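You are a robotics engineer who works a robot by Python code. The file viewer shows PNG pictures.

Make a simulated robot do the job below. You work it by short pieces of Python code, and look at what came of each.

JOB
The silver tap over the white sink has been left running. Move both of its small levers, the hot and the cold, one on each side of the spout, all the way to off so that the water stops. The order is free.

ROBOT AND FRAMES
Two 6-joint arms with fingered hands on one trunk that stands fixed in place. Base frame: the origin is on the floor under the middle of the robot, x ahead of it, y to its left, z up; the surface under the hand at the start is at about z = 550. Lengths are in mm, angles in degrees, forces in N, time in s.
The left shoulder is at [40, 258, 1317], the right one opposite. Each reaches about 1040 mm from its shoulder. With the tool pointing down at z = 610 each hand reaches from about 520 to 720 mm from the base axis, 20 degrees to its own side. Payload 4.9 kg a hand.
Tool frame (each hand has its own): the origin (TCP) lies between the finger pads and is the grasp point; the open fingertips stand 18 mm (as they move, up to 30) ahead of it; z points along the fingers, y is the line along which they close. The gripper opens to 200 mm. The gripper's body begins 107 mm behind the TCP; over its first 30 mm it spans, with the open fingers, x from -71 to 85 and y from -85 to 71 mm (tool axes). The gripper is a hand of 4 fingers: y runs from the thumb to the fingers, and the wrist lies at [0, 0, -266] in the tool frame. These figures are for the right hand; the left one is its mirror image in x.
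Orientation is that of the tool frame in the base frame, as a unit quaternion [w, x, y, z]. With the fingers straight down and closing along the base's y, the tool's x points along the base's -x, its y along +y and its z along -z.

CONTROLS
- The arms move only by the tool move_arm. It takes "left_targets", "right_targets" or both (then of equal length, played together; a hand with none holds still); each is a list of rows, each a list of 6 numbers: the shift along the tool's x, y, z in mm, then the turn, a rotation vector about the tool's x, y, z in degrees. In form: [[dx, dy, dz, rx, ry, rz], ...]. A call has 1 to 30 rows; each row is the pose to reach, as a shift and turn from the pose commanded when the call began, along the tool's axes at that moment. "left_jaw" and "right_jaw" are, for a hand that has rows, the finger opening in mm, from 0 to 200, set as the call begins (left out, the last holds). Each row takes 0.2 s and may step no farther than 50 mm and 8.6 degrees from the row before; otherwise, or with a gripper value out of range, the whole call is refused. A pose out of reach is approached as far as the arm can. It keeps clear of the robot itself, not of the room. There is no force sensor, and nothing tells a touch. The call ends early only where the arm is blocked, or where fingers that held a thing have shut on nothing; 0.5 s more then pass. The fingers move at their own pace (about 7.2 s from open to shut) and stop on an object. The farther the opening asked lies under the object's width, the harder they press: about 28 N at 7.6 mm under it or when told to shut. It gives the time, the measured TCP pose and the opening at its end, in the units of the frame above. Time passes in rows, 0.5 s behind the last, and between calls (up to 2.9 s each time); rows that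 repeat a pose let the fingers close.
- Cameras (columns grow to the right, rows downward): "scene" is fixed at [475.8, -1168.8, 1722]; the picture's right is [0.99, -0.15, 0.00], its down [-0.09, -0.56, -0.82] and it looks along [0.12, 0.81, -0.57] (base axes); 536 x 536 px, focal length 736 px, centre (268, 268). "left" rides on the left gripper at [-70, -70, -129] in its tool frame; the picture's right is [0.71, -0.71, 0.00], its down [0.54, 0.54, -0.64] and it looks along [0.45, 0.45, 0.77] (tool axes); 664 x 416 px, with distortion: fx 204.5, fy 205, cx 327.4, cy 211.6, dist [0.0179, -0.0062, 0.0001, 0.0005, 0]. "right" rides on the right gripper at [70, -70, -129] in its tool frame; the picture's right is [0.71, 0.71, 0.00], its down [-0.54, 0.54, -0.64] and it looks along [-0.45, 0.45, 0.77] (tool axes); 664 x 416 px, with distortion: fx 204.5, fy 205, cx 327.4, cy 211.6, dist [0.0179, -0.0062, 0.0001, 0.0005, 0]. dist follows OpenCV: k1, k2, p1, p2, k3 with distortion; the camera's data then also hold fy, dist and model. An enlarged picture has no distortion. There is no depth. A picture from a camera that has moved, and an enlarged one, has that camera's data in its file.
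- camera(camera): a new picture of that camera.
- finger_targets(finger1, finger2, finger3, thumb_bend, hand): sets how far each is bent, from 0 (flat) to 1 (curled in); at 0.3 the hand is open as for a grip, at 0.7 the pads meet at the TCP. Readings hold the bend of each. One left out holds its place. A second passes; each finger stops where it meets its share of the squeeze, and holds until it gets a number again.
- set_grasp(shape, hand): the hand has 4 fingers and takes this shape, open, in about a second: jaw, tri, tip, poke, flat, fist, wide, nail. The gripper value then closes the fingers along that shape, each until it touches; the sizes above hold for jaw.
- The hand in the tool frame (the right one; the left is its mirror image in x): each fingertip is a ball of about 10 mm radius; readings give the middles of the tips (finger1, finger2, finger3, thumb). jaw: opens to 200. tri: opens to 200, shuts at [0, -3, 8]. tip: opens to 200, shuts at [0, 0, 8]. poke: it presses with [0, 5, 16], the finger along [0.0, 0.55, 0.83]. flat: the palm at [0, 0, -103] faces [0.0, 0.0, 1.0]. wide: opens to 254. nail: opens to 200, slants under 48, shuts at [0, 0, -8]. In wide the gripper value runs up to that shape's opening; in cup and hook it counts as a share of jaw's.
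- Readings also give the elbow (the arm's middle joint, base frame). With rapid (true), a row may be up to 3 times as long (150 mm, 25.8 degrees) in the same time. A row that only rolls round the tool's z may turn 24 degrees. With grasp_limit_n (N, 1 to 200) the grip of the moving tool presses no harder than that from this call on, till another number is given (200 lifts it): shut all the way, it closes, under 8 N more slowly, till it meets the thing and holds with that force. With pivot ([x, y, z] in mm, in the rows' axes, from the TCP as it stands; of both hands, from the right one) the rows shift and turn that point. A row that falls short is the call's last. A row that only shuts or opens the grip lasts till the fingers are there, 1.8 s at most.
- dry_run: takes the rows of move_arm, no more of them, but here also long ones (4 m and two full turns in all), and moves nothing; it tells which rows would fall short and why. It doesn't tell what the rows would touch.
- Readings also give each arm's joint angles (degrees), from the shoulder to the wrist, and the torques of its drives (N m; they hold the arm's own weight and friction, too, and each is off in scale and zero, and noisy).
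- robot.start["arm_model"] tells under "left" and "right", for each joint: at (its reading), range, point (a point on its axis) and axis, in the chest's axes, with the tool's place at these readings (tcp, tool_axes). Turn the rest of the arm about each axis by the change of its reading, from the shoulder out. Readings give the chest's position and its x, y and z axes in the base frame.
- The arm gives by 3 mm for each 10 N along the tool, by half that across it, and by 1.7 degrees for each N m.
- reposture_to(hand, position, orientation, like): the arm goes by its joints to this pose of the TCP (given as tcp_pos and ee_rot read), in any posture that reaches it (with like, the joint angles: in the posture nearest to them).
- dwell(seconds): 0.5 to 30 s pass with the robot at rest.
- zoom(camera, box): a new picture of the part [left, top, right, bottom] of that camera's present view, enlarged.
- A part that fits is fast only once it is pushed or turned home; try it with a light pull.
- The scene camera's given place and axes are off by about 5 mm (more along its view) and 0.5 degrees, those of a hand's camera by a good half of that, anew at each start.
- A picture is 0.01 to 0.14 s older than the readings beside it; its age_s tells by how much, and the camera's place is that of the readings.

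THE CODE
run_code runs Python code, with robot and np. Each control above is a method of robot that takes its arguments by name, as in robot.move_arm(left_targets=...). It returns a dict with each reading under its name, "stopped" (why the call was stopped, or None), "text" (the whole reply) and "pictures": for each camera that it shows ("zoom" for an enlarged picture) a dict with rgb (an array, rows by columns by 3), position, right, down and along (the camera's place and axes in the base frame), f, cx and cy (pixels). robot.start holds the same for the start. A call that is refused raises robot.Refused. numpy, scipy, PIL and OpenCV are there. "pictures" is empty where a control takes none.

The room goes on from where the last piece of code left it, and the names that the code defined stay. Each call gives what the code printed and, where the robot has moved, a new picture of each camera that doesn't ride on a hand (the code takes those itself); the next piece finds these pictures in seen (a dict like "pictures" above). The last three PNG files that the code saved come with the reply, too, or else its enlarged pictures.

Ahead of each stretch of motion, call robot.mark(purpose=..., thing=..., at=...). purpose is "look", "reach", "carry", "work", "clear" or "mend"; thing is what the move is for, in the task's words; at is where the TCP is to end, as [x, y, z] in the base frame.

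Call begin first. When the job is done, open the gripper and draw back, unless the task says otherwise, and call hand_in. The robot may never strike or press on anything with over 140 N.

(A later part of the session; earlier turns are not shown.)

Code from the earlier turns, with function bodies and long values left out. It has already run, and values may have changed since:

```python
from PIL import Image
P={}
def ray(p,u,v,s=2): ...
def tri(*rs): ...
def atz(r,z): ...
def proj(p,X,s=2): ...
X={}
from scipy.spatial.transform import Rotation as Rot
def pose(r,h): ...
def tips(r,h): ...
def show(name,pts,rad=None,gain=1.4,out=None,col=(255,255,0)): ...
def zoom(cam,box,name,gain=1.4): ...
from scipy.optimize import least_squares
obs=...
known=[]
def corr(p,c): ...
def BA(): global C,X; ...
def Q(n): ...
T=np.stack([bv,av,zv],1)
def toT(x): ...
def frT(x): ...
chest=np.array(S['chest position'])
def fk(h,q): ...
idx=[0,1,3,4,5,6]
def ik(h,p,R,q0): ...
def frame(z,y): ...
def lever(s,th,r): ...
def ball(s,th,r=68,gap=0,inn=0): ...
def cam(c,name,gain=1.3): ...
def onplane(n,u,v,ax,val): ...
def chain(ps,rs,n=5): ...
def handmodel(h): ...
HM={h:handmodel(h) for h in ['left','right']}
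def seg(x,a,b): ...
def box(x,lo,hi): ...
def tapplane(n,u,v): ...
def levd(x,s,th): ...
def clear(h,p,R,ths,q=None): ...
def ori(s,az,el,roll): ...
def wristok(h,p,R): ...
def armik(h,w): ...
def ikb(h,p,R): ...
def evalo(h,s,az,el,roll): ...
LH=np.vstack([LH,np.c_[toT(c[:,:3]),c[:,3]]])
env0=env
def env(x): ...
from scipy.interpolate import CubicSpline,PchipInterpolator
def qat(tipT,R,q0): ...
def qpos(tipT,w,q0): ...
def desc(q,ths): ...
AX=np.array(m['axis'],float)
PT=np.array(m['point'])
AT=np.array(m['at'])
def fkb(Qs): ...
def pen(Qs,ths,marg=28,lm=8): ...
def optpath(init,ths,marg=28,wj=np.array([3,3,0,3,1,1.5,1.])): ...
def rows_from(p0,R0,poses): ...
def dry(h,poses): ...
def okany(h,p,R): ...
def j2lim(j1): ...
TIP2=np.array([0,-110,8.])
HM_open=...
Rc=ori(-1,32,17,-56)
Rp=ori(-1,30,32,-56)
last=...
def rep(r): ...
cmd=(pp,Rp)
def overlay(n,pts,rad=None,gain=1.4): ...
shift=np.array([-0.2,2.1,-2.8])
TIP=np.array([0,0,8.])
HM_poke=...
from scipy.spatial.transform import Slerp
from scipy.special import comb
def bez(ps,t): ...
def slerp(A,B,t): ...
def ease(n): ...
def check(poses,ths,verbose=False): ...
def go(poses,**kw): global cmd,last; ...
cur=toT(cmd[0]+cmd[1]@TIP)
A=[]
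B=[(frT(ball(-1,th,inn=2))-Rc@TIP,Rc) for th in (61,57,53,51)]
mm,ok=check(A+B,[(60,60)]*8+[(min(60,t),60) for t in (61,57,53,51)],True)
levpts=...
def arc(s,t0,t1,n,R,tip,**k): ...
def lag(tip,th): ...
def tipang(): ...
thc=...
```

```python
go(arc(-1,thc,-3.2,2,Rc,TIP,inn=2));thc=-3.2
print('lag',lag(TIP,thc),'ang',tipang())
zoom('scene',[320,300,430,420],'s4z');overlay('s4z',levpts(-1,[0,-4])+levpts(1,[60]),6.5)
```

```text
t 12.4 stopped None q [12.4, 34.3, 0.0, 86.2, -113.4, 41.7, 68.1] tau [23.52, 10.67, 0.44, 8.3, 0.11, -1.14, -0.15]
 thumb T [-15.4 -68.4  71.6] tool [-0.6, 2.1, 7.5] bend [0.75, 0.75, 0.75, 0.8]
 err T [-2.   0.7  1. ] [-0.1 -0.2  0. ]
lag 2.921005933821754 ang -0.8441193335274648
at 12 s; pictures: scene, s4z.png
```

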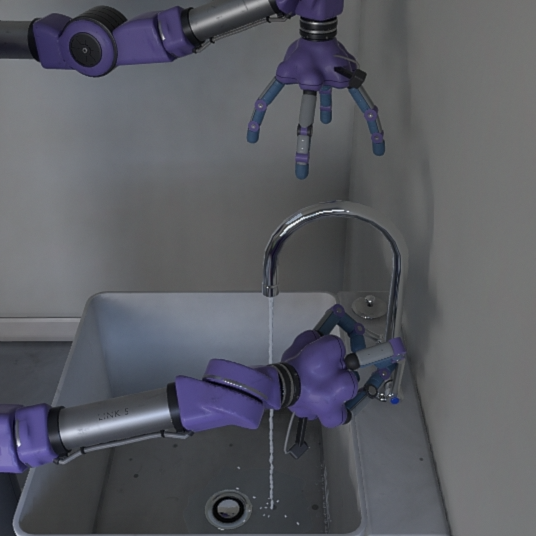

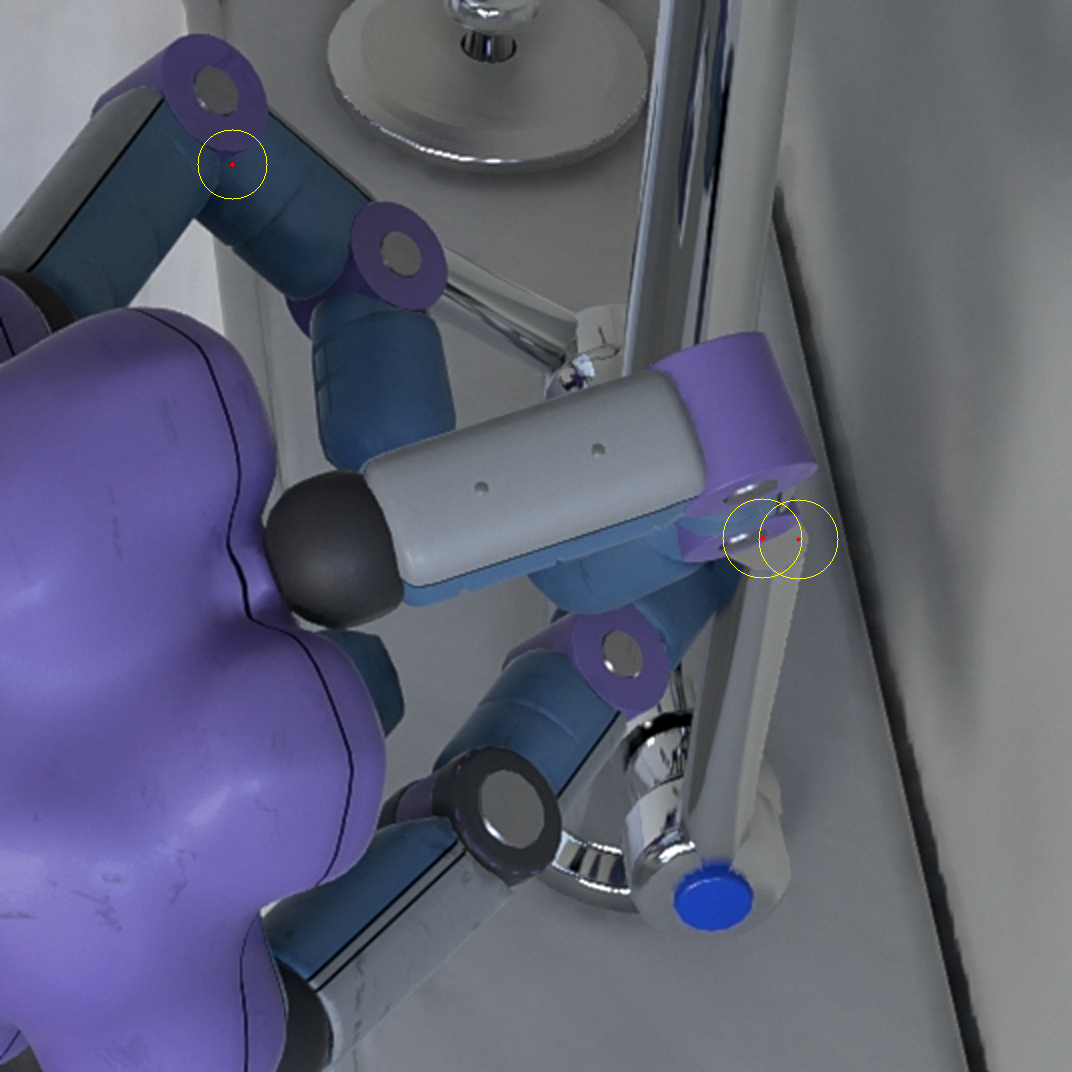

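```python
Rh=ori(-1,23,0,-70)
cur=toT(cmd[0]+cmd[1]@TIP)
Re=ori(-1,24,0,-70);endtip=toT(frT([-108,72,14])-Re@TIP2+Re@TIP);print(endtip)
WP=np.array([[*cur,32,17,-56],[-85,-85,74,31,19,-56],[-170,-78,80,32,21,-57],[-228,-38,84,34,19,-58],[-243,25,84,34,12,-60],[-230,98,78,31,5,-64],[-192,146,65,27,1,-68],[*endtip,24,0,-70]])
def mkpath(WP,n,tip=TIP):
    s=np.r_[0,np.cumsum(np.linalg.norm(np.diff(WP[:,:3],axis=0),axis=1))];sp=CubicSpline(s/s[-1],WP,bc_type='natural');o=[]
    v=np.minimum(1,np.minimum(np.arange(n)+.7,np.arange(n)[::-1]+.7)/3.2)
    for t in np.cumsum(v)/v.sum():
        w=sp(t);R=ori(-1,*w[3:]);o.append((frT(w[:3])-R@tip,R))
    return o
PX=mkpath(WP,22)
mm,ok=check(PX,(0,60),True)
HM['right']=HM_open;print({k:round(v) for k,v in clear('right',*PX[-1],(0,60)).items()});HM['right']=HM_poke
```

```text
[-150.   166.4   51.6]
[11, 35, 0, 88, -114, 41, 70] tip [-18, -72, 69] az 32 el 17 elbow [134, -473, 1023] {'lev_thumb': 21, 'lev_tip': 1} 0.0
[9, 37, 0, 90, -114, 40, 73] tip [-31, -75, 70] az 32 el 17 elbow [120, -483, 1026] {'lev_thumb': 34, 'lev_tip': 14} 0.0
[5, 40, 0, 94, -114, 38, 77] tip [-52, -79, 72] az 31 el 18 elbow [98, -500, 1035] {} 0.0
[0, 45, 0, 99, -113, 34, 83] tip [-76, -84, 73] az 31 el 19 elbow [74, -522, 1051] {'spout': 30} 0.0
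[-5, 50, 0, 104, -113, 29, 90] tip [-101, -86, 75] az 31 el 19 elbow [52, -545, 1075] {'spout': 19, 'stream': 26} 0.0
[-11, 57, 0, 108, -112, 23, 98] tip [-126, -86, 77] az 31 el 20 elbow [34, -571, 1108] {'spout': 18, 'stream': 25} 0.0
[-18, 65, 0, 112, -116, 16, 111] tip [-151, -83, 79] az 32 el 21 elbow [24, -596, 1154] {'spout': 27, 'stream': 32} 0.0
[-26, 77, 0, 116, -164, 6, 172] tip [-175, -76, 80] az 32 el 21 elbow [32, -622, 1223] {} 0.0
[-27, 76, 0, 118, -164, 7, 170] tip [-190, -59, 77] az 34 el 21 elbow [29, -621, 1219] {} 12.5
[-28, 73, 0, 121, -164, 8, 166] tip [-205, -39, 75] az 35 el 21 elbow [20, -616, 1206] {'tip_env': 26} 19.5
[-28, 69, 0, 123, -164, 9, 161] tip [-220, -19, 76] az 36 el 19 elbow [6, -606, 1180] {'tip_env': 19} 19.2
[-28, 62, 0, 125, -164, 10, 153] tip [-233, 1, 80] az 35 el 16 elbow [-14, -587, 1144] {'spout': 34, 'tip_env': 27} 11.3
[-28, 52, 0, 127, -159, 12, 138] tip [-243, 20, 84] az 34 el 13 elbow [-37, -553, 1098] {} 0.0
[-25, 38, 0, 126, -140, 17, 105] tip [-242, 46, 83] az 33 el 10 elbow [-54, -488, 1035] {} 0.0
[-23, 25, 0, 125, -135, 22, 85] tip [-239, 71, 81] az 32 el 7 elbow [-60, -419, 993] {} 0.0
[-21, 14, 0, 124, -133, 25, 71] tip [-232, 94, 79] az 31 el 5 elbow [-58, -352, 967] {} 0.0
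[-19, 5, 0, 121, -131, 27, 59] tip [-220, 117, 74] az 30 el 3 elbow [-49, -294, 954] {} 0.0
[-17, -1, 0, 117, -129, 26, 49] tip [-204, 136, 69] az 28 el 2 elbow [-34, -251, 949] {} 0.0
[-14, -5, 0, 113, -128, 25, 43] tip [-185, 151, 63] az 26 el 1 elbow [-16, -223, 947] {} 0.0
[-11, -8, 0, 109, -127, 23, 39] tip [-167, 160, 57] az 25 el 0 elbow [1, -210, 947] {'rim': 30} 0.0
[-10, -8, 0, 107, -126, 22, 38] tip [-155, 165, 53] az 24 el 0 elbow [12, -204, 946] {'rim': 26} 0.0
[-9, -9, 0, 106, -126, 21, 37] tip [-150, 166, 52] az 24 el -0 elbow [17, -202, 946] {'rim': 25} 0.0
{'wall': 56.3, 'rim': 25.1, 'body': 56.6, 'spout': 18.4, 'stream': 24.7, 'lev_hand': 37.0, 'lev_thumb': 21.1, 'lev_tip': 1.2, 'tip_env': 34.5, 'j2': 0.5}
right hand would fall short: row 9, 10, 11, 12, 13 (row 9: joint 4, 6 at its end (1 is at the shoulder); short by 23.0 mm and 1.0 degrees; another posture of the arm reaches the last pose)
{'wall': 172, 'deck': 75, 'rim': 76, 'plug': 141, 'body': 109, 'spout': 85, 'stream': 40, 'left': 125, 'lev_hand': 118, 'lev_thumb': 51, 'lev_tip': 29, 'tip_env': 61}
at 12 s; pictures: scene
```

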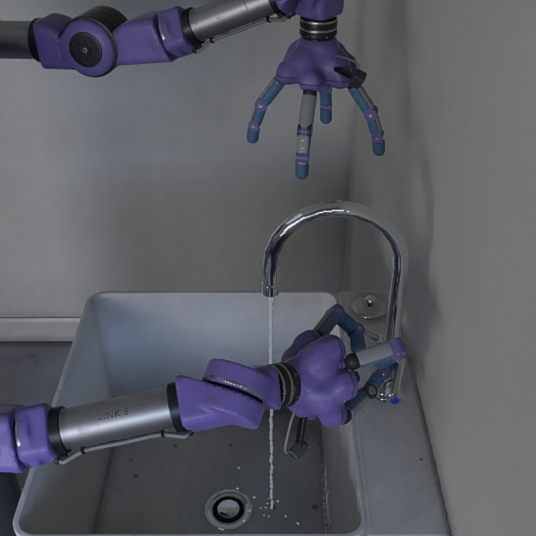

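```python
ALL=np.vstack(HM_poke);nb=len(HM_poke[0]);ALL[nb-1,3]=72
def elbowb(Qs):
    n=len(Qs);R=np.tile(np.eye(3),(n,1,1));t=np.zeros((n,3))
    for i in (0,1):
        Ri=Rot.from_rotvec(np.radians(Qs[:,i]-AT[i])[:,None]*AX[i]).as_matrix()
        t=t+np.einsum('nij,nj->ni',R,PT[i]-Ri@PT[i]);R=R@Ri
    return R@PT[3]+t+chest
qa=ik('right',*cmd,last['right_joint angles'])[0]
Re=ori(-1,25,0,-70);endtip=toT(frT([-106,72,16])-Re@TIP2+Re@TIP)
qe=qat(endtip,Re,[-9,-9,0,106,-126,21,37]);print(qa,qe)
init=np.array([qa,[0,46,0,98,-105,33,76],[-13,56,0,108,-95,24,80],[-25,58,0,118,-90,18,78],[-29,48,0,125,-100,17,78],[-24,25,0,126,-120,21,70],[-18,3,0,120,-128,26,53],qe]);n=len(init)
def full(x):
    Qs=init.copy();Qs[np.ix_(range(1,n-1),idx)]+=x.reshape(-1,6);return Qs
def f(x):
    Qs=full(x);D=CubicSpline(np.arange(n),Qs,bc_type='natural')(np.linspace(0,n-1,57));p,R=fkb(D);pk=p[::8]
    w=p-266*R[:,:,2];e=elbowb(D);fa=np.concatenate([toT(w*(1-t)+e*t) for t in np.linspace(0,1,9)])
    rim=env0(fa)['rim'].reshape(9,-1).min(0)-55
    return np.r_[(np.diff(Qs,2,axis=0)*[2,2,0,2,.7,1.5,.7]).ravel()*.8,(np.diff(Qs,axis=0)*[2,2,0,2,.7,1.5,.7]).ravel()*.3,np.diff(pk,axis=0).ravel()*.3,np.diff(pk,2,axis=0).ravel()*.4,
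      3*pen(D[3:],(0,60),36),20*np.maximum(j2lim(D[:,0])+1.2-D[:,1],0),5*np.maximum(16-D[:,5],0),2*np.maximum(-145-D[:,4],0),5*np.maximum(D[:,1]-62,0),3*np.maximum(35-rim,0)]
s=least_squares(f,np.zeros((n-2)*6),x_scale=1.,max_nfev=60);W=full(s.x);print(W)
sp=CubicSpline(np.arange(n),W,bc_type='natural');tt=np.linspace(0,n-1,300);pp_,_=fkb(sp(tt));sl=np.r_[0,np.cumsum(np.linalg.norm(np.diff(pp_,axis=0),axis=1))];print(sl[-1])
N=24;v=np.minimum(1,np.minimum(np.arange(N)+.7,np.arange(N)[::-1]+.7)/3.2)
PX=[fk('right',sp(np.interp(u*sl[-1],sl,tt)))[:2] for u in np.cumsum(v)/v.sum()]
mm,ok=check(PX,(0,60),True)
HM['right']=HM_open;print({k:round(v) for k,v in clear('right',*PX[-1],(0,60)).items()});HM['right']=HM_poke
print(robot.dry_run(right_targets=rows_from(*cmd,PX+[(frT(ball(1,t))-Rh@TIP2,Rh) for t in (66,45,20,-5)]))['text'])
```

```text
[  12.4   34.3    0.    86.4 -114.1   41.8   68.7] [  -8.6   -7.7    0.   106.2 -125.4   22.2   37.6]
[[  12.4   34.3    0.    86.4 -114.1   41.8   68.7]
 [   2.    43.4    0.    89.5  -85.4   45.5   52. ]
 [  -8.4   49.5    0.    93.   -65.3   48.2   34.9]
 [ -16.3   51.     0.    97.3  -54.9   48.5   20.2]
 [ -18.4   44.3    0.   102.8  -58.7   44.1   11. ]
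 [ -16.9   30.9    0.   107.1  -73.7   37.6   12.9]
 [ -13.2   12.8    0.   108.9  -98.7   30.7   23.9]
 [  -8.6   -7.7    0.   106.2 -125.4   22.2   37.6]]
470.04012092529723
[12, 35, 0, 87, -112, 42, 68] tip [-17, -70, 67] az 33 el 17 elbow [136, -472, 1023] {'lev_hand': 34, 'lev_thumb': 20, 'lev_tip': 0} 0.0
[10, 36, 0, 87, -108, 43, 66] tip [-28, -71, 63] az 35 el 17 elbow [128, -479, 1025] {'lev_thumb': 30, 'lev_tip': 12} 0.0
[8, 38, 0, 88, -102, 43, 62] tip [-47, -71, 58] az 38 el 17 elbow [115, -490, 1030] {'lev_tip': 30} 0.0
[5, 41, 0, 88, -94, 44, 57] tip [-69, -71, 54] az 41 el 16 elbow [100, -502, 1037] {} 0.0
[2, 43, 0, 89, -86, 45, 53] tip [-91, -70, 50] az 44 el 15 elbow [86, -514, 1045] {} 0.0
[-1, 45, 0, 90, -80, 46, 48] tip [-113, -69, 46] az 47 el 15 elbow [72, -523, 1052] {} 0.0
[-4, 47, 0, 91, -74, 47, 43] tip [-135, -67, 41] az 50 el 14 elbow [58, -532, 1060] {} 0.0
[-7, 49, 0, 92, -68, 48, 38] tip [-156, -64, 37] az 52 el 13 elbow [46, -539, 1067] {} 0.0
[-10, 50, 0, 93, -63, 48, 33] tip [-178, -60, 32] az 54 el 12 elbow [34, -545, 1074] {} 0.0
[-13, 51, 0, 95, -59, 49, 28] tip [-199, -53, 28] az 56 el 11 elbow [22, -549, 1080] {} 0.0
[-15, 51, 0, 96, -56, 49, 22] tip [-218, -43, 24] az 57 el 10 elbow [11, -550, 1082] {'rim': 35} 0.0
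[-17, 50, 0, 99, -55, 48, 17] tip [-234, -27, 22] az 58 el 9 elbow [2, -546, 1078] {'rim': 27} 0.0
[-18, 48, 0, 101, -56, 46, 13] tip [-243, -7, 21] az 58 el 8 elbow [-6, -535, 1067] {'rim': 23} 0.0
[-18, 44, 0, 103, -59, 44, 11] tip [-247, 14, 22] az 57 el 7 elbow [-12, -518, 1051] {'rim': 26} 0.0
[-18, 39, 0, 105, -64, 42, 10] tip [-246, 36, 24] az 55 el 5 elbow [-17, -496, 1032] {} 0.0
[-17, 34, 0, 106, -70, 39, 12] tip [-240, 57, 27] az 52 el 4 elbow [-20, -469, 1012] {} 0.0
[-16, 29, 0, 108, -77, 37, 14] tip [-232, 77, 31] az 49 el 3 elbow [-20, -437, 992] {} 0.0
[-15, 23, 0, 109, -85, 34, 18] tip [-220, 96, 35] az 46 el 2 elbow [-18, -402, 975] {'rim': 33} 0.0
[-14, 16, 0, 109, -94, 32, 22] tip [-206, 112, 40] az 42 el 2 elbow [-13, -363, 960] {'rim': 28} 0.0
[-13, 10, 0, 109, -103, 29, 26] tip [-190, 126, 44] az 37 el 1 elbow [-6, -321, 950] {'rim': 24} 0.0
[-11, 3, 0, 108, -112, 27, 31] tip [-173, 141, 46] az 32 el 0 elbow [3, -277, 944] {'rim': 22} 0.0
[-10, -3, 0, 107, -119, 24, 34] tip [-160, 153, 49] az 28 el 0 elbow [11, -240, 943] {'rim': 23} 0.0
[-9, -6, 0, 106, -124, 23, 37] tip [-152, 162, 52] az 26 el 0 elbow [16, -218, 944] {'rim': 25} 0.0
[-9, -8, 0, 106, -125, 22, 38] tip [-150, 166, 54] az 25 el -0 elbow [19, -209, 945] {'rim': 26} 0.0
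{'wall': 54.9, 'rim': 22.1, 'body': 53.8, 'spout': 36.0, 'stream': 35.8, 'lev_hand': 34.5, 'lev_thumb': 19.9, 'lev_tip': 0.5, 'tip_env': 35.6, 'j2': 1.6}
every row is in reach
{'wall': 170, 'deck': 75, 'rim': 78, 'plug': 142, 'body': 107, 'spout': 82, 'stream': 40, 'left': 124, 'lev_hand': 117, 'lev_thumb': 48, 'lev_tip': 27, 'tip_env': 62}
every row is in reach
right fingertips at the last pose, as now bent (base frame): [[731.0, -160.0, 986.0], [726.0, -140.0, 1030.0], [736.0, -182.0, 1050.0], [777.0, -158.0, 1019.0]]
at 12 s; pictures: scene
```

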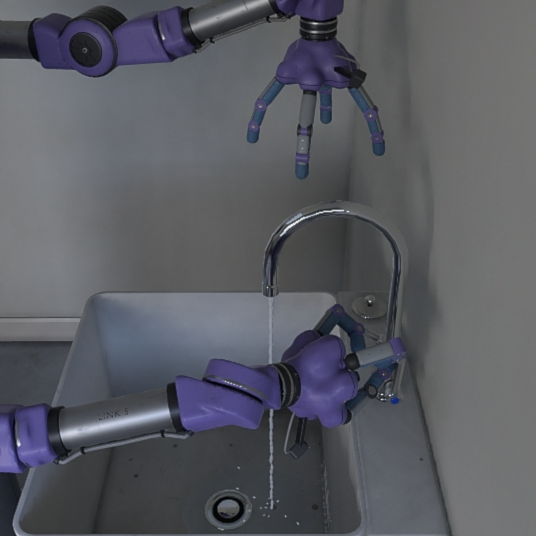

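```python
robot.mark(purpose='reach',thing='hot lever',at=(frT(ball(1,60,gap=5))-Rh@TIP2).round().tolist())
go(PX)
if not last['stopped'] and np.linalg.norm(pose(last,'right')[0]-cmd[0])<6:
    last=robot.finger_targets(thumb_bend=0.3,hand='right');rep(last);print(last['right_fingertips'])
    HM['right']=HM_open
cam('right','r5');LP=levpts(1,[60])+levpts(-1,[0])+[tips(last,'right')[3],frT([0,73.3,0])]
overlay('r5',LP,6.5)
uv=proj(Q('r5'),np.array(LP),1);c=uv[[0,2,3]].mean(0);print(uv)
zoom('right',[c[0]-96,max(0,c[1]-60),c[0]+96,max(0,c[1]-60)+120],'r5z');overlay('r5z',LP,6.5)
zoom('scene',[290,280,430,420],'s5z');overlay('s5z',LP,6.5)
```

```text
t 17.8 stopped None q [-8.3, -7.6, 0.0, 105.7, -125.4, 22.3, 37.6] tau [13.51, -3.65, 1.17, 9.66, 0.02, 0.04, -0.24]
 thumb T [-150.6  165.8   52.2] tool [0.6, 0.0, 7.8] bend [0.75, 0.75, 0.75, 0.81]
 err T [-0.6  0.  -0.8] [-0.   0.2 -0.1]
t 19.0 stopped None q [-8.3, -7.5, 0.0, 105.7, -125.4, 22.3, 37.6] tau [13.63, -3.57, 0.58, 9.67, -0.02, 0.09, -0.2]
 thumb T [-115.4  120.5   32.7] tool [-0.2, -59.0, 20.7] bend [0.75, 0.75, 0.75, 0.3]
[[34.6, -0.5, -38.6], [0.1, 33.7, -37.7], [-33.9, -0.4, -38.6], [-0.2, -59.0, 20.7]]
[[193.4 110.8]
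 [-63.   63.6]
 [269.6 142.7]
 [192.1  20.6]]
at 19 s; pictures: scene, r5.png, r5z.png, s5z.png
```

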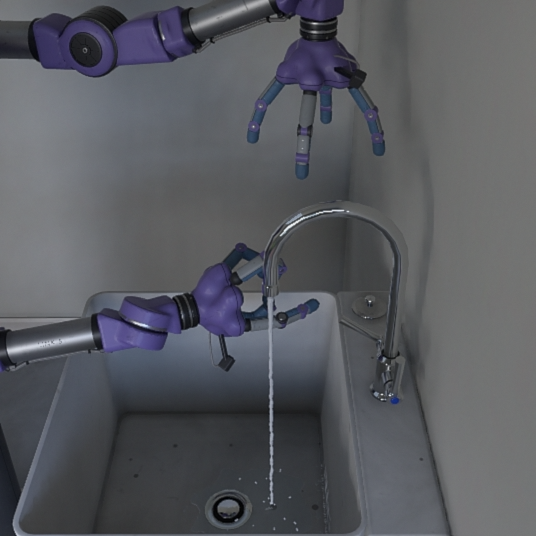

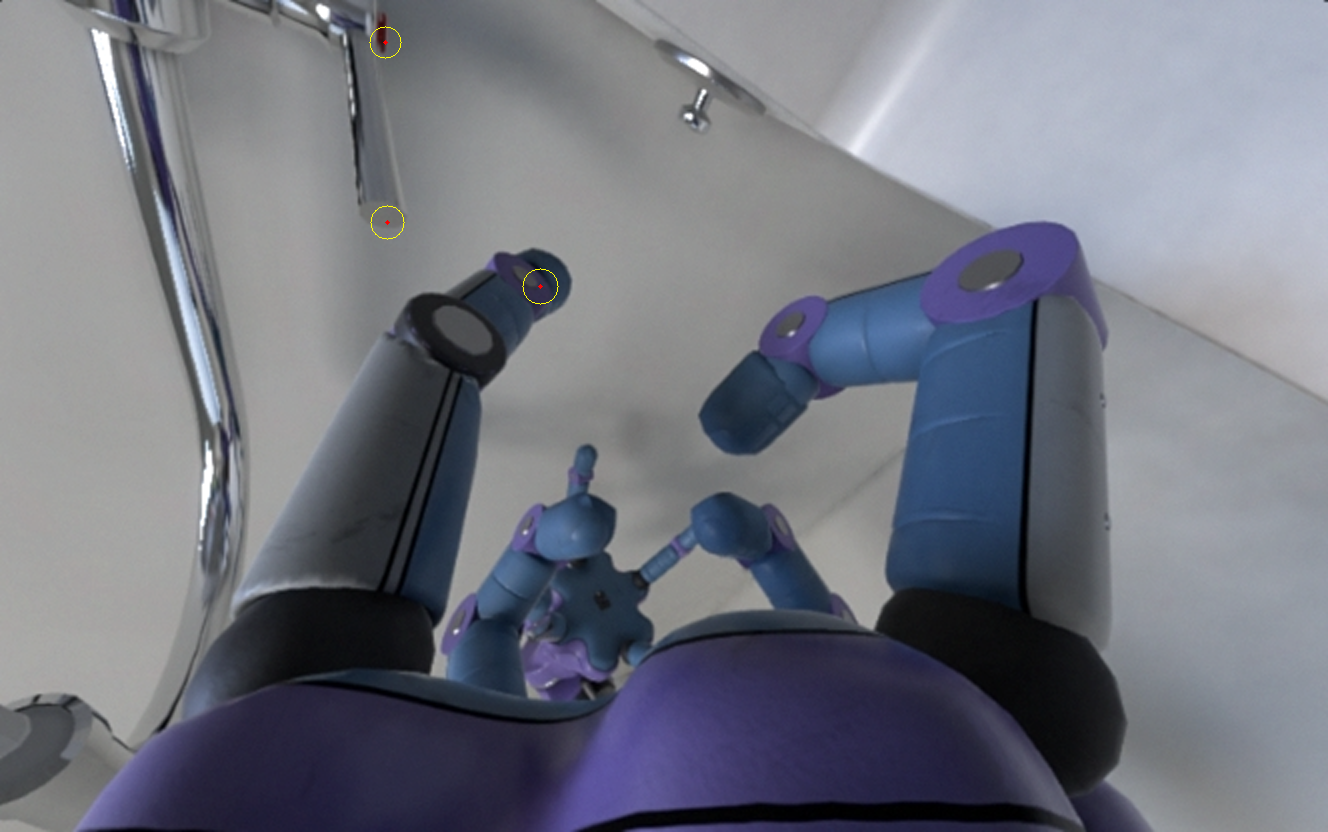

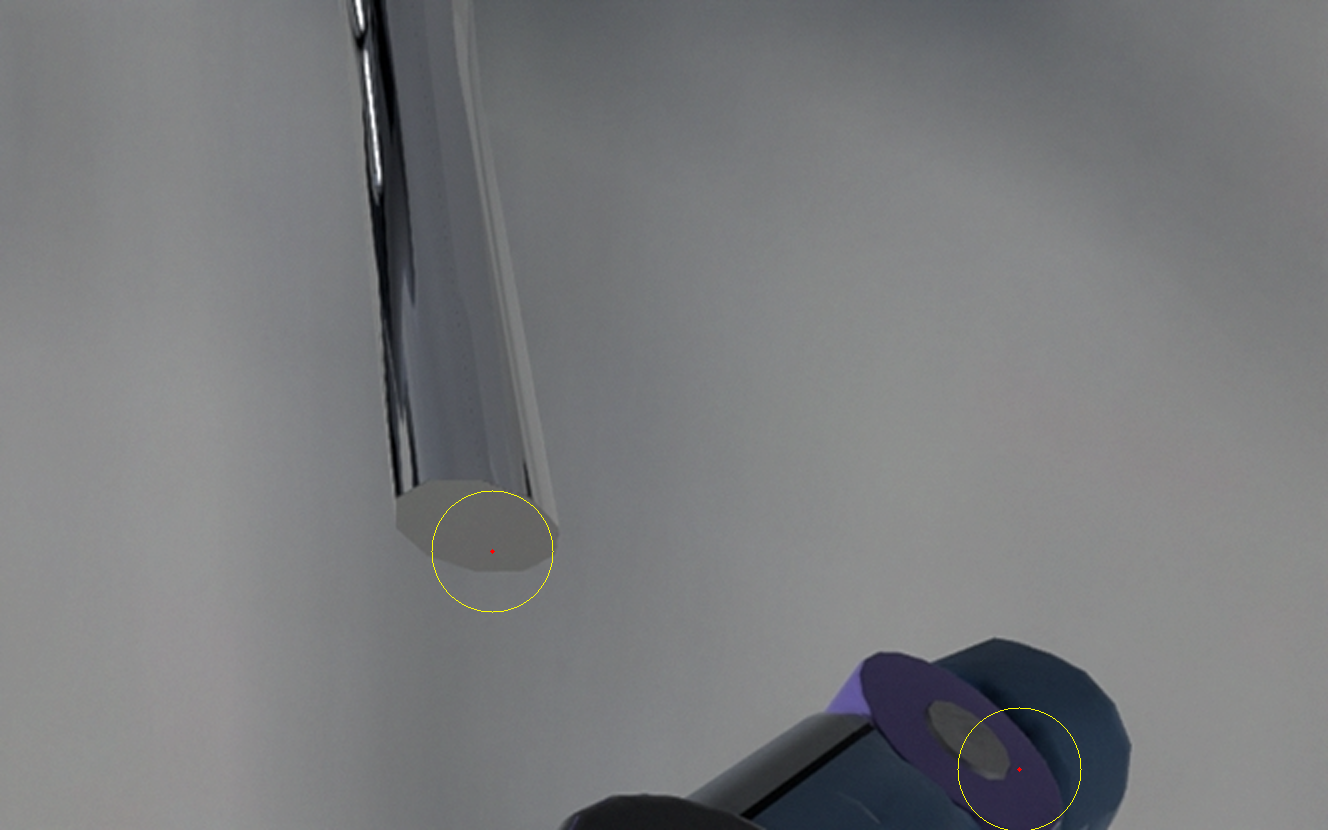

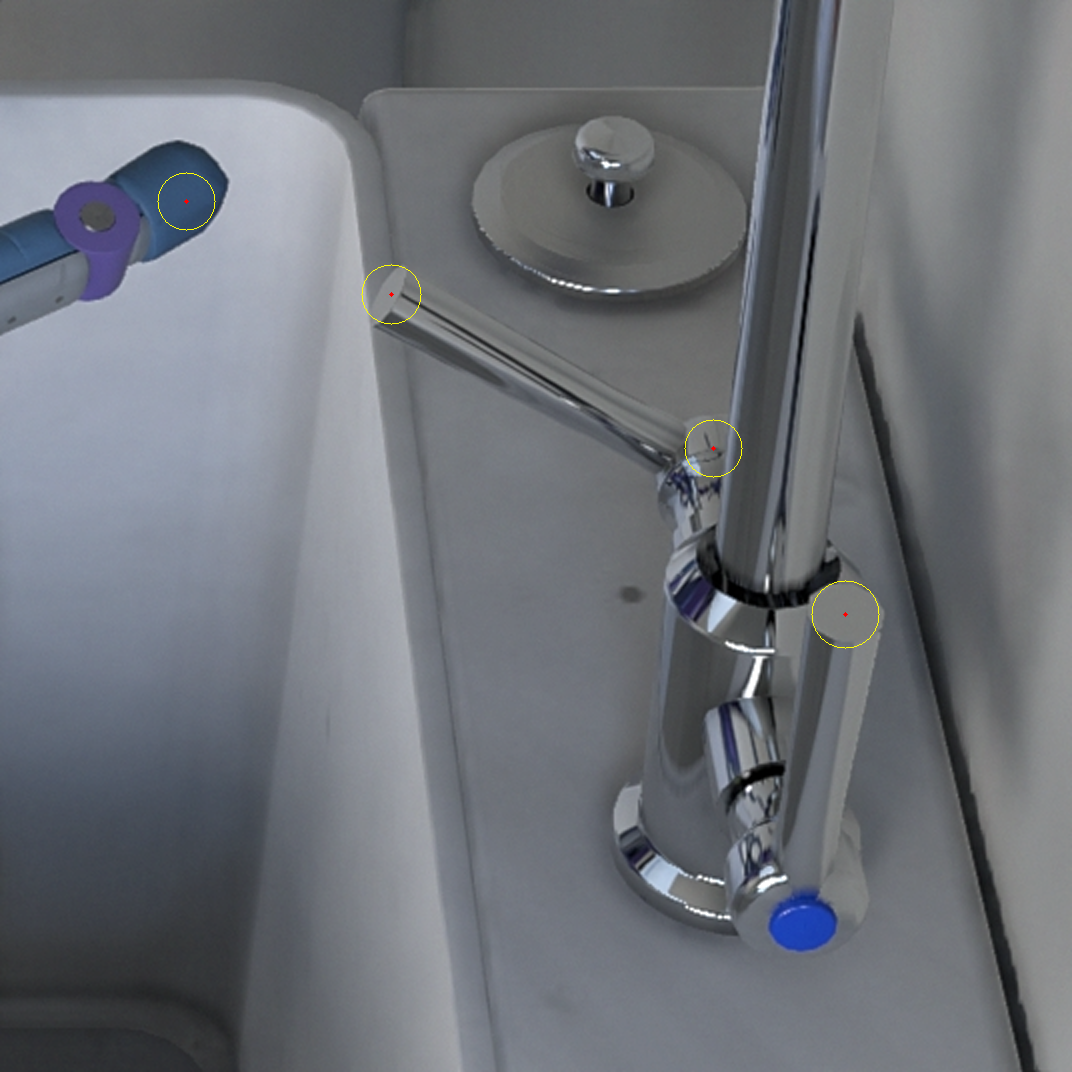

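```python
r=robot.camera(camera='right');print(r['text'])
cam('right','r6');overlay('r6',[tips(last,'right')[3],pose(last,'right')[0]+pose(last,'right')[1]@TIP2],10)
zoom('scene',[200,230,430,420],'s6z');overlay('s6z',[tips(last,'right')[3],pose(last,'right')[0]+pose(last,'right')[1]@TIP2],10)
```

```text
taken
at 19 s; pictures: r6.png, s6z.png
```

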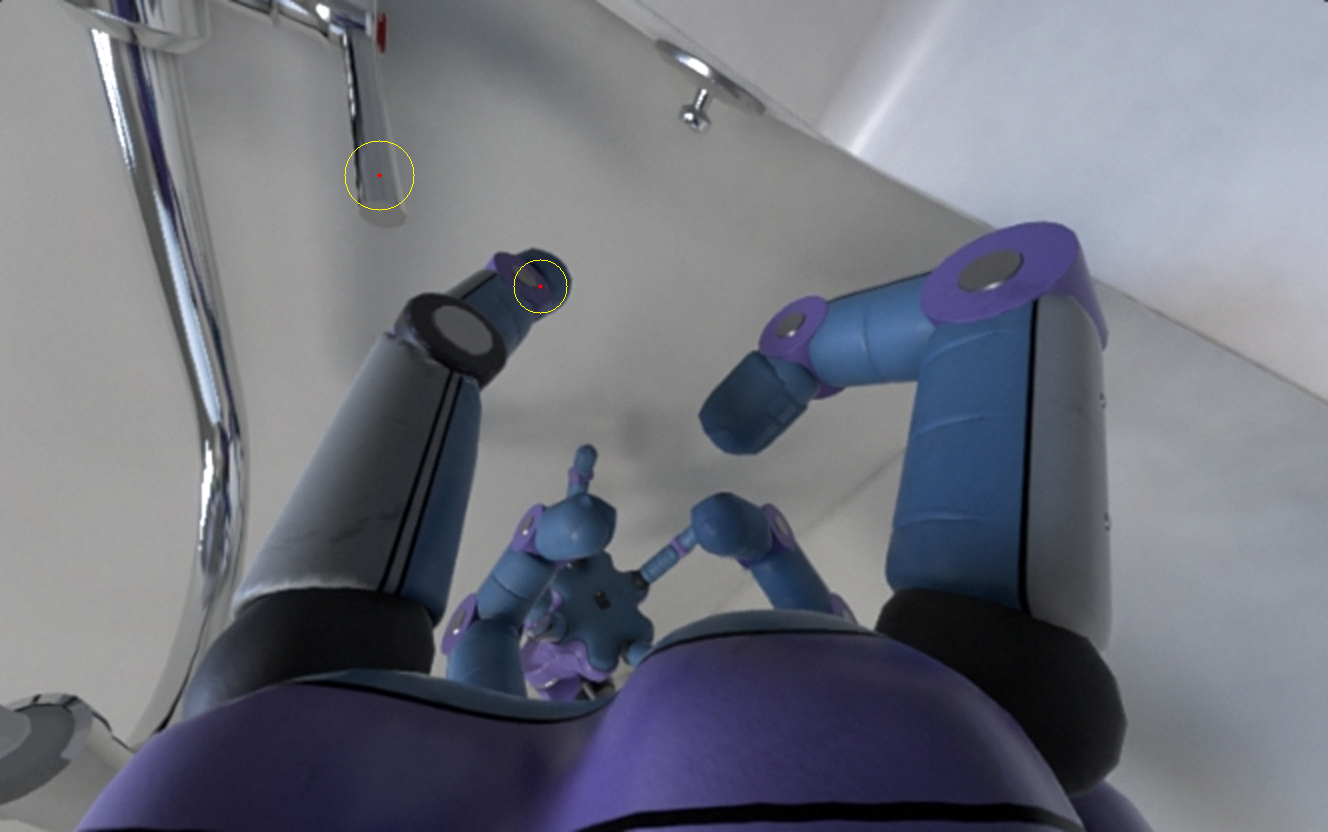

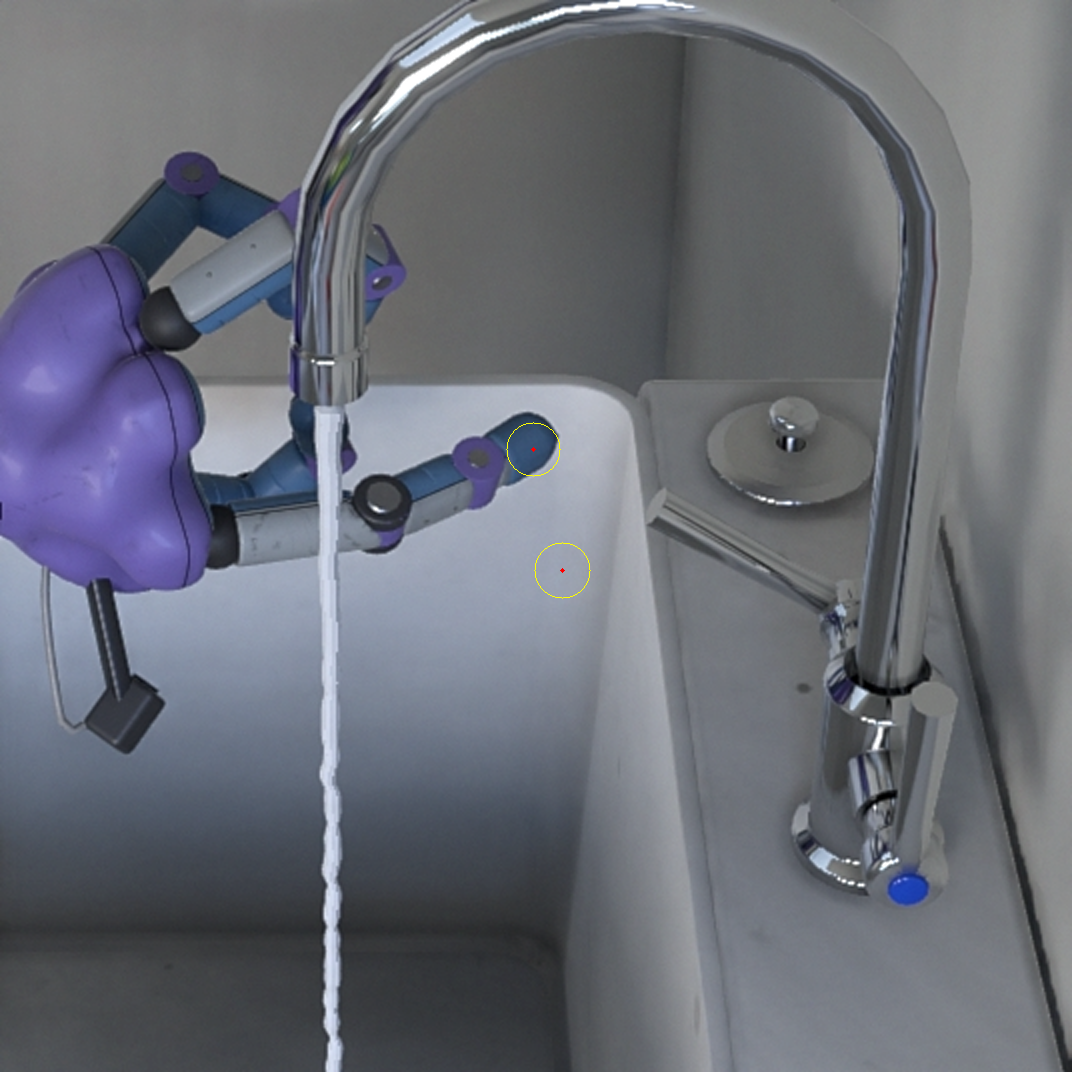

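```python
last=robot.dwell(seconds=1.0);rep(last);print(last['right_fingertips'])
```

```text
t 20.0 stopped None q [-8.3, -7.5, 0.0, 105.7, -125.4, 22.3, 37.6] tau [13.5, -4.46, 0.18, 10.65, 0.13, 0.05, -0.31]
 thumb T [-107.5   71.7   15.1] tool [0.2, -109.8, 7.2] bend [0.75, 0.75, 0.75, 0.32]
[[34.6, -0.5, -38.6], [0.1, 33.7, -37.7], [-33.9, -0.4, -38.6], [0.2, -109.8, 7.2]]
at 20 s; pictures: scene
```

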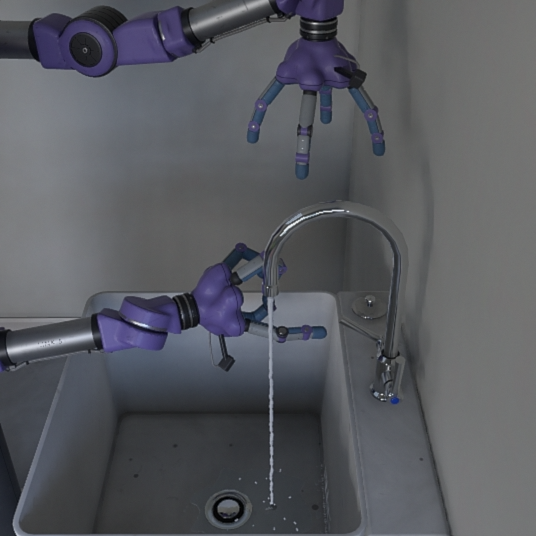

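```python
obs['hot_tip'].append(('r5z',478,526,5));obs['plugknob'].append(('r5',694,120,3))
BA()
for k in ['cold_tip','hot_tip','blue']: print(k,toT(X[k]))
zoom('scene',[290,280,430,420],'s7z');overlay('s7z',[tips(last,'right')[3],X['hot_tip']],10)
cam('right','r7');overlay('r7',[tips(last,'right')[3],X['hot_tip']],10)
```

```text
rms 0.5202337391511641 max 2.2855190710743045
scene [-0.19, -1.49, -6.84, -0.49, 0.12, 0.49]
left [-0.57, -1.14, 0.8, 0.0, 0.12, 0.05]
right [-0.15, 0.54, 1.9, 0.26, 0.28, -0.16]
cold_tip [ 717.  -396.1  953.3] [0.8 0.7 0.7]
hot_tip [ 741.4 -248.3  952.5] [0.7 0.7 0.7]
blue [ 789.7 -406.6  911. ] [1.  0.8 0.8]
plugknob [ 834.9 -115.9  882.3] [1.2 1.1 1.2]
spotA [ 802.  -251.3  860.2] [1.  0.9 0.9]
spotB [ 812.2 -482.   860.7] [1.2 0.9 1. ]
s1 [ 556.  -133.5  549.5] [1.4 1.9 2.7]
s2 [ 442.  -116.7  549.6] [1.3 2.1 2.9]
s3 [ 350.7 -140.2  552.5] [1.3 3.2 4.4]
s4 [ 360.7 -183.8  552.2] [1.3 2.8 4. ]
s5 [ 738.5 -160.   549.3] [1.6 1.8 2.4]
s6 [ 696.1 -313.   552. ] [1.7 1.9 2.8]
drain [ 532.4 -291.3  552. ] [1.8 2.  3.5]
spout_end [ 614.1 -303.3 1065.3] [2.4 4.1 3.7]
collar [ 801.9 -334.1  942. ] [2.1 2.7 2.8]
cold_ring [ 795.2 -373.8  912.7] [2.  2.6 2.9]
cold_tip [-73.1 -75.5  42.1]
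hot_tip [-73.1  74.3  41.3]
blue [  0.3 -73.9  -0.2]
at 20 s; pictures: s7z.png, r7.png
```

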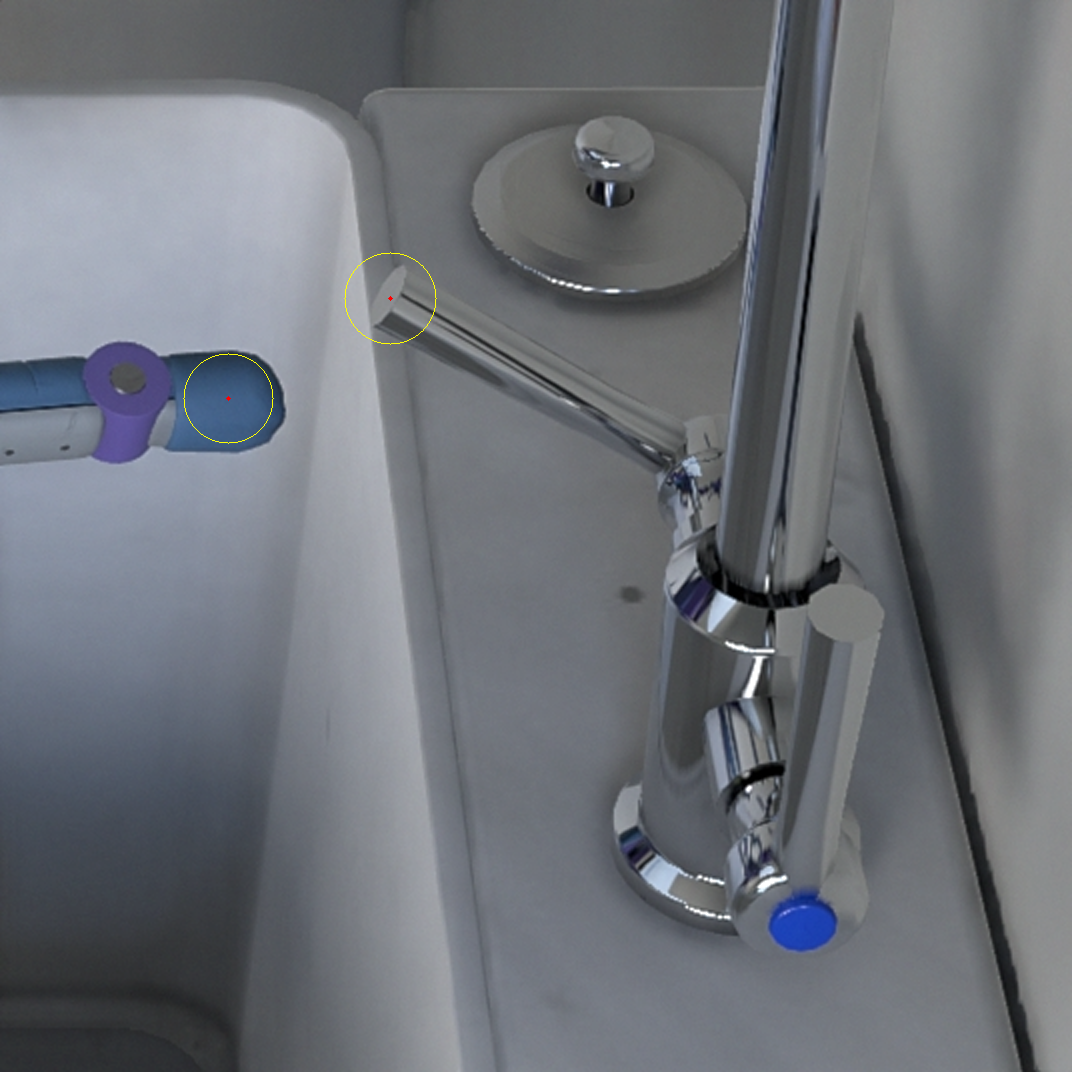

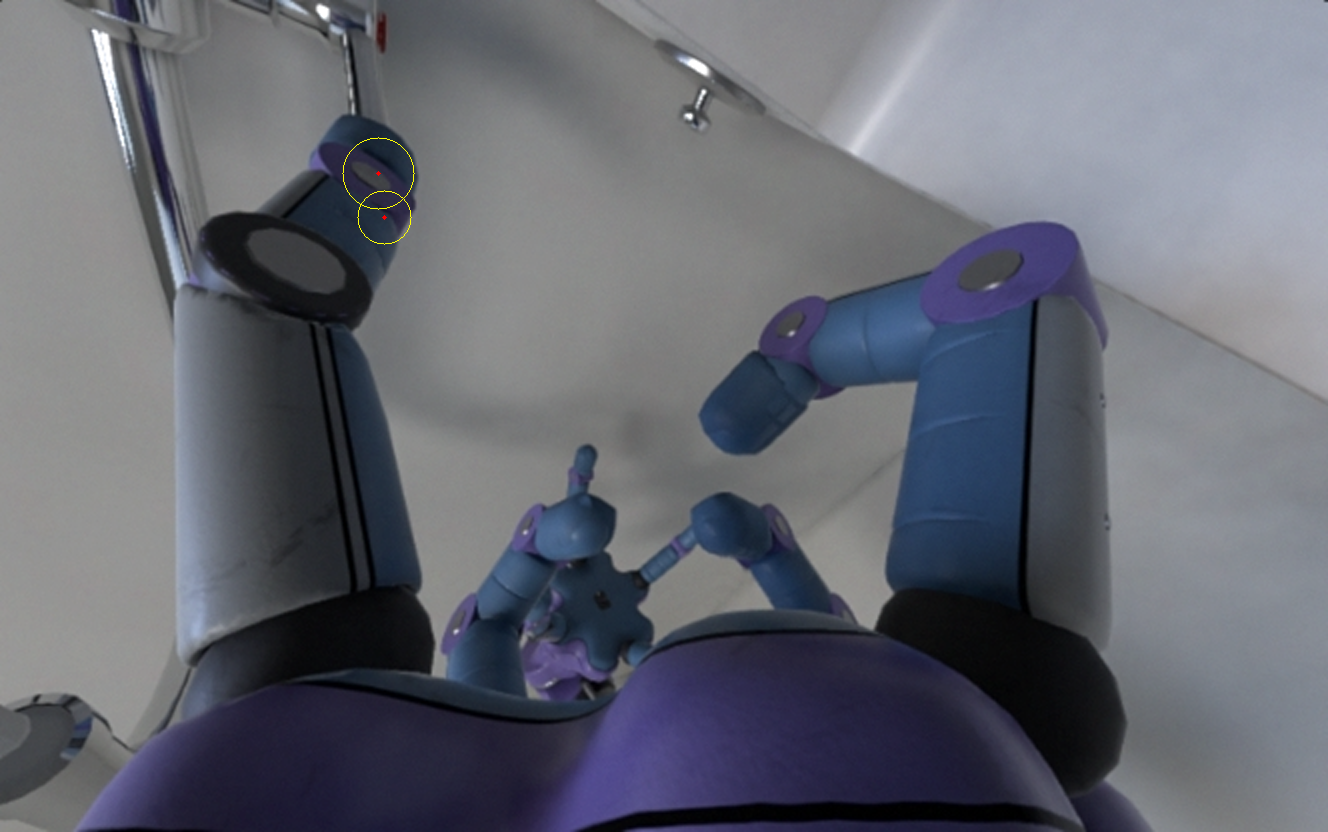

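```python
Rh=ori(-1,24,0,-70)
cur=toT(cmd[0]+cmd[1]@TIP2);A=[]
for t in ease(4):
    R=slerp(cmd[1],Rh,t);A.append((frT(bez([cur,[-80,72,9],ball(1,60,gap=4,inn=-.5)],t))-R@TIP2,R))
B=arc(1,63,0.5,10,Rh,TIP2,inn=-.5)
mm,ok=check(A+B,[(0,60)]*4+[(0,min(60,63-62.5*t)) for t in ease(10)],True)
if ok and min(mm[k] for k in ['rim','deck','spout','stream'])>18:
    go(A)
    robot.mark(purpose='work',thing='hot lever',at=B[-1][0].round().tolist())
    go(B);thh=.5
    print('lag',lag(TIP2,thh),'ang',tipang())
    zoom('scene',[300,250,430,410],'s8z');overlay('s8z',levpts(1,[10,5,0])+levpts(-1,[0]),6.5)
    cam('right','r8');overlay('r8',levpts(1,[10,5,0]),6.5)
```

```text
[-7, -7, 0, 105, -125, 22, 38] tip [-140, 166, 51] az 25 el -0 elbow [28, -211, 945] {'rim': 24, 'lev_tip': 21} 0.0
[-5, -7, 0, 102, -125, 21, 39] tip [-127, 166, 50] az 25 el 0 elbow [41, -214, 944] {'rim': 23, 'lev_thumb': 30, 'lev_tip': 14} 0.0
[-4, -7, 0, 101, -126, 20, 40] tip [-116, 167, 52] az 24 el -0 elbow [51, -215, 944] {'rim': 24, 'lev_thumb': 22, 'lev_tip': 8} 0.0
[-3, -7, 0, 101, -127, 20, 41] tip [-111, 167, 54] az 24 el -0 elbow [56, -215, 944] {'rim': 26, 'lev_thumb': 17, 'lev_tip': 4} 0.0
[-3, -7, 0, 101, -129, 21, 43] tip [-109, 167, 58] az 24 el 0 elbow [58, -215, 944] {'rim': 29, 'lev_thumb': 13, 'lev_tip': 0} 0.0
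[-2, -7, 0, 101, -131, 21, 45] tip [-107, 167, 64] az 24 el 0 elbow [60, -215, 944] {'rim': 30, 'lev_thumb': 15, 'lev_tip': 0} 0.0
[-2, -7, 0, 102, -134, 22, 47] tip [-103, 167, 71] az 24 el 0 elbow [65, -215, 945] {'rim': 32, 'lev_thumb': 17, 'lev_tip': 0} 0.0
[-1, -7, 0, 102, -137, 22, 50] tip [-98, 167, 79] az 24 el 0 elbow [70, -216, 945] {'rim': 34, 'lev_thumb': 19, 'lev_tip': 0} 0.0
[1, -6, 0, 102, -139, 23, 53] tip [-92, 167, 87] az 24 el 0 elbow [78, -217, 945] {'lev_thumb': 21, 'lev_tip': 0} 0.0
[2, -6, 0, 101, -141, 24, 55] tip [-84, 167, 93] az 24 el -0 elbow [86, -219, 946] {'lev_thumb': 23, 'lev_tip': 0} 0.0
[3, -6, 0, 101, -142, 24, 56] tip [-76, 167, 99] az 24 el -0 elbow [94, -221, 947] {'lev_thumb': 24, 'lev_tip': 0} 0.0
[4, -6, 0, 100, -143, 24, 57] tip [-69, 167, 102] az 24 el -0 elbow [102, -223, 948] {'lev_thumb': 24, 'lev_tip': 0} 0.0
[5, -5, 0, 99, -143, 24, 58] tip [-63, 167, 104] az 24 el 0 elbow [108, -225, 949] {'lev_thumb': 25, 'lev_tip': 0} 0.0
[6, -5, 0, 99, -143, 24, 58] tip [-59, 167, 105] az 24 el 0 elbow [112, -226, 949] {'lev_thumb': 25, 'lev_tip': 0} 0.0
{'deck': 56.4, 'rim': 23.3, 'body': 55.2, 'spout': 38.2, 'stream': 36.0, 'lev_thumb': 13.4, 'lev_tip': -0.3, 'tip_env': 47.0, 'j2': 1.9}
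every row is in reach
t 21.3 stopped None q [-2.4, -6.6, 0.0, 100.1, -126.6, 20.3, 40.7] tau [15.58, -3.84, 0.24, 9.87, -0.04, -0.03, -0.21]
 thumb T [-65.4  67.7  14.6] tool [0.2, -115.9, 7.0] bend [0.75, 0.75, 0.75, 0.31]
 err T [2.1 0.2 0.4] [-0.2  0.  -0. ]
t 23.8 stopped None q [6.1, -4.9, 0.0, 98.2, -142.9, 24.2, 57.5] tau [19.29, -3.56, 0.09, 10.14, -0.12, -0.32, -0.12]
 thumb T [-14.7  68.   67.8] tool [-0.1, -115.4, 7.8] bend [0.75, 0.75, 0.75, 0.3]
 err T [ 0.3 -0.1  1.4] [-0.1  0.  -0.1]
lag -2.4241266341366376 ang -1.554040085293581
at 24 s; pictures: scene, s8z.png, r8.png
```

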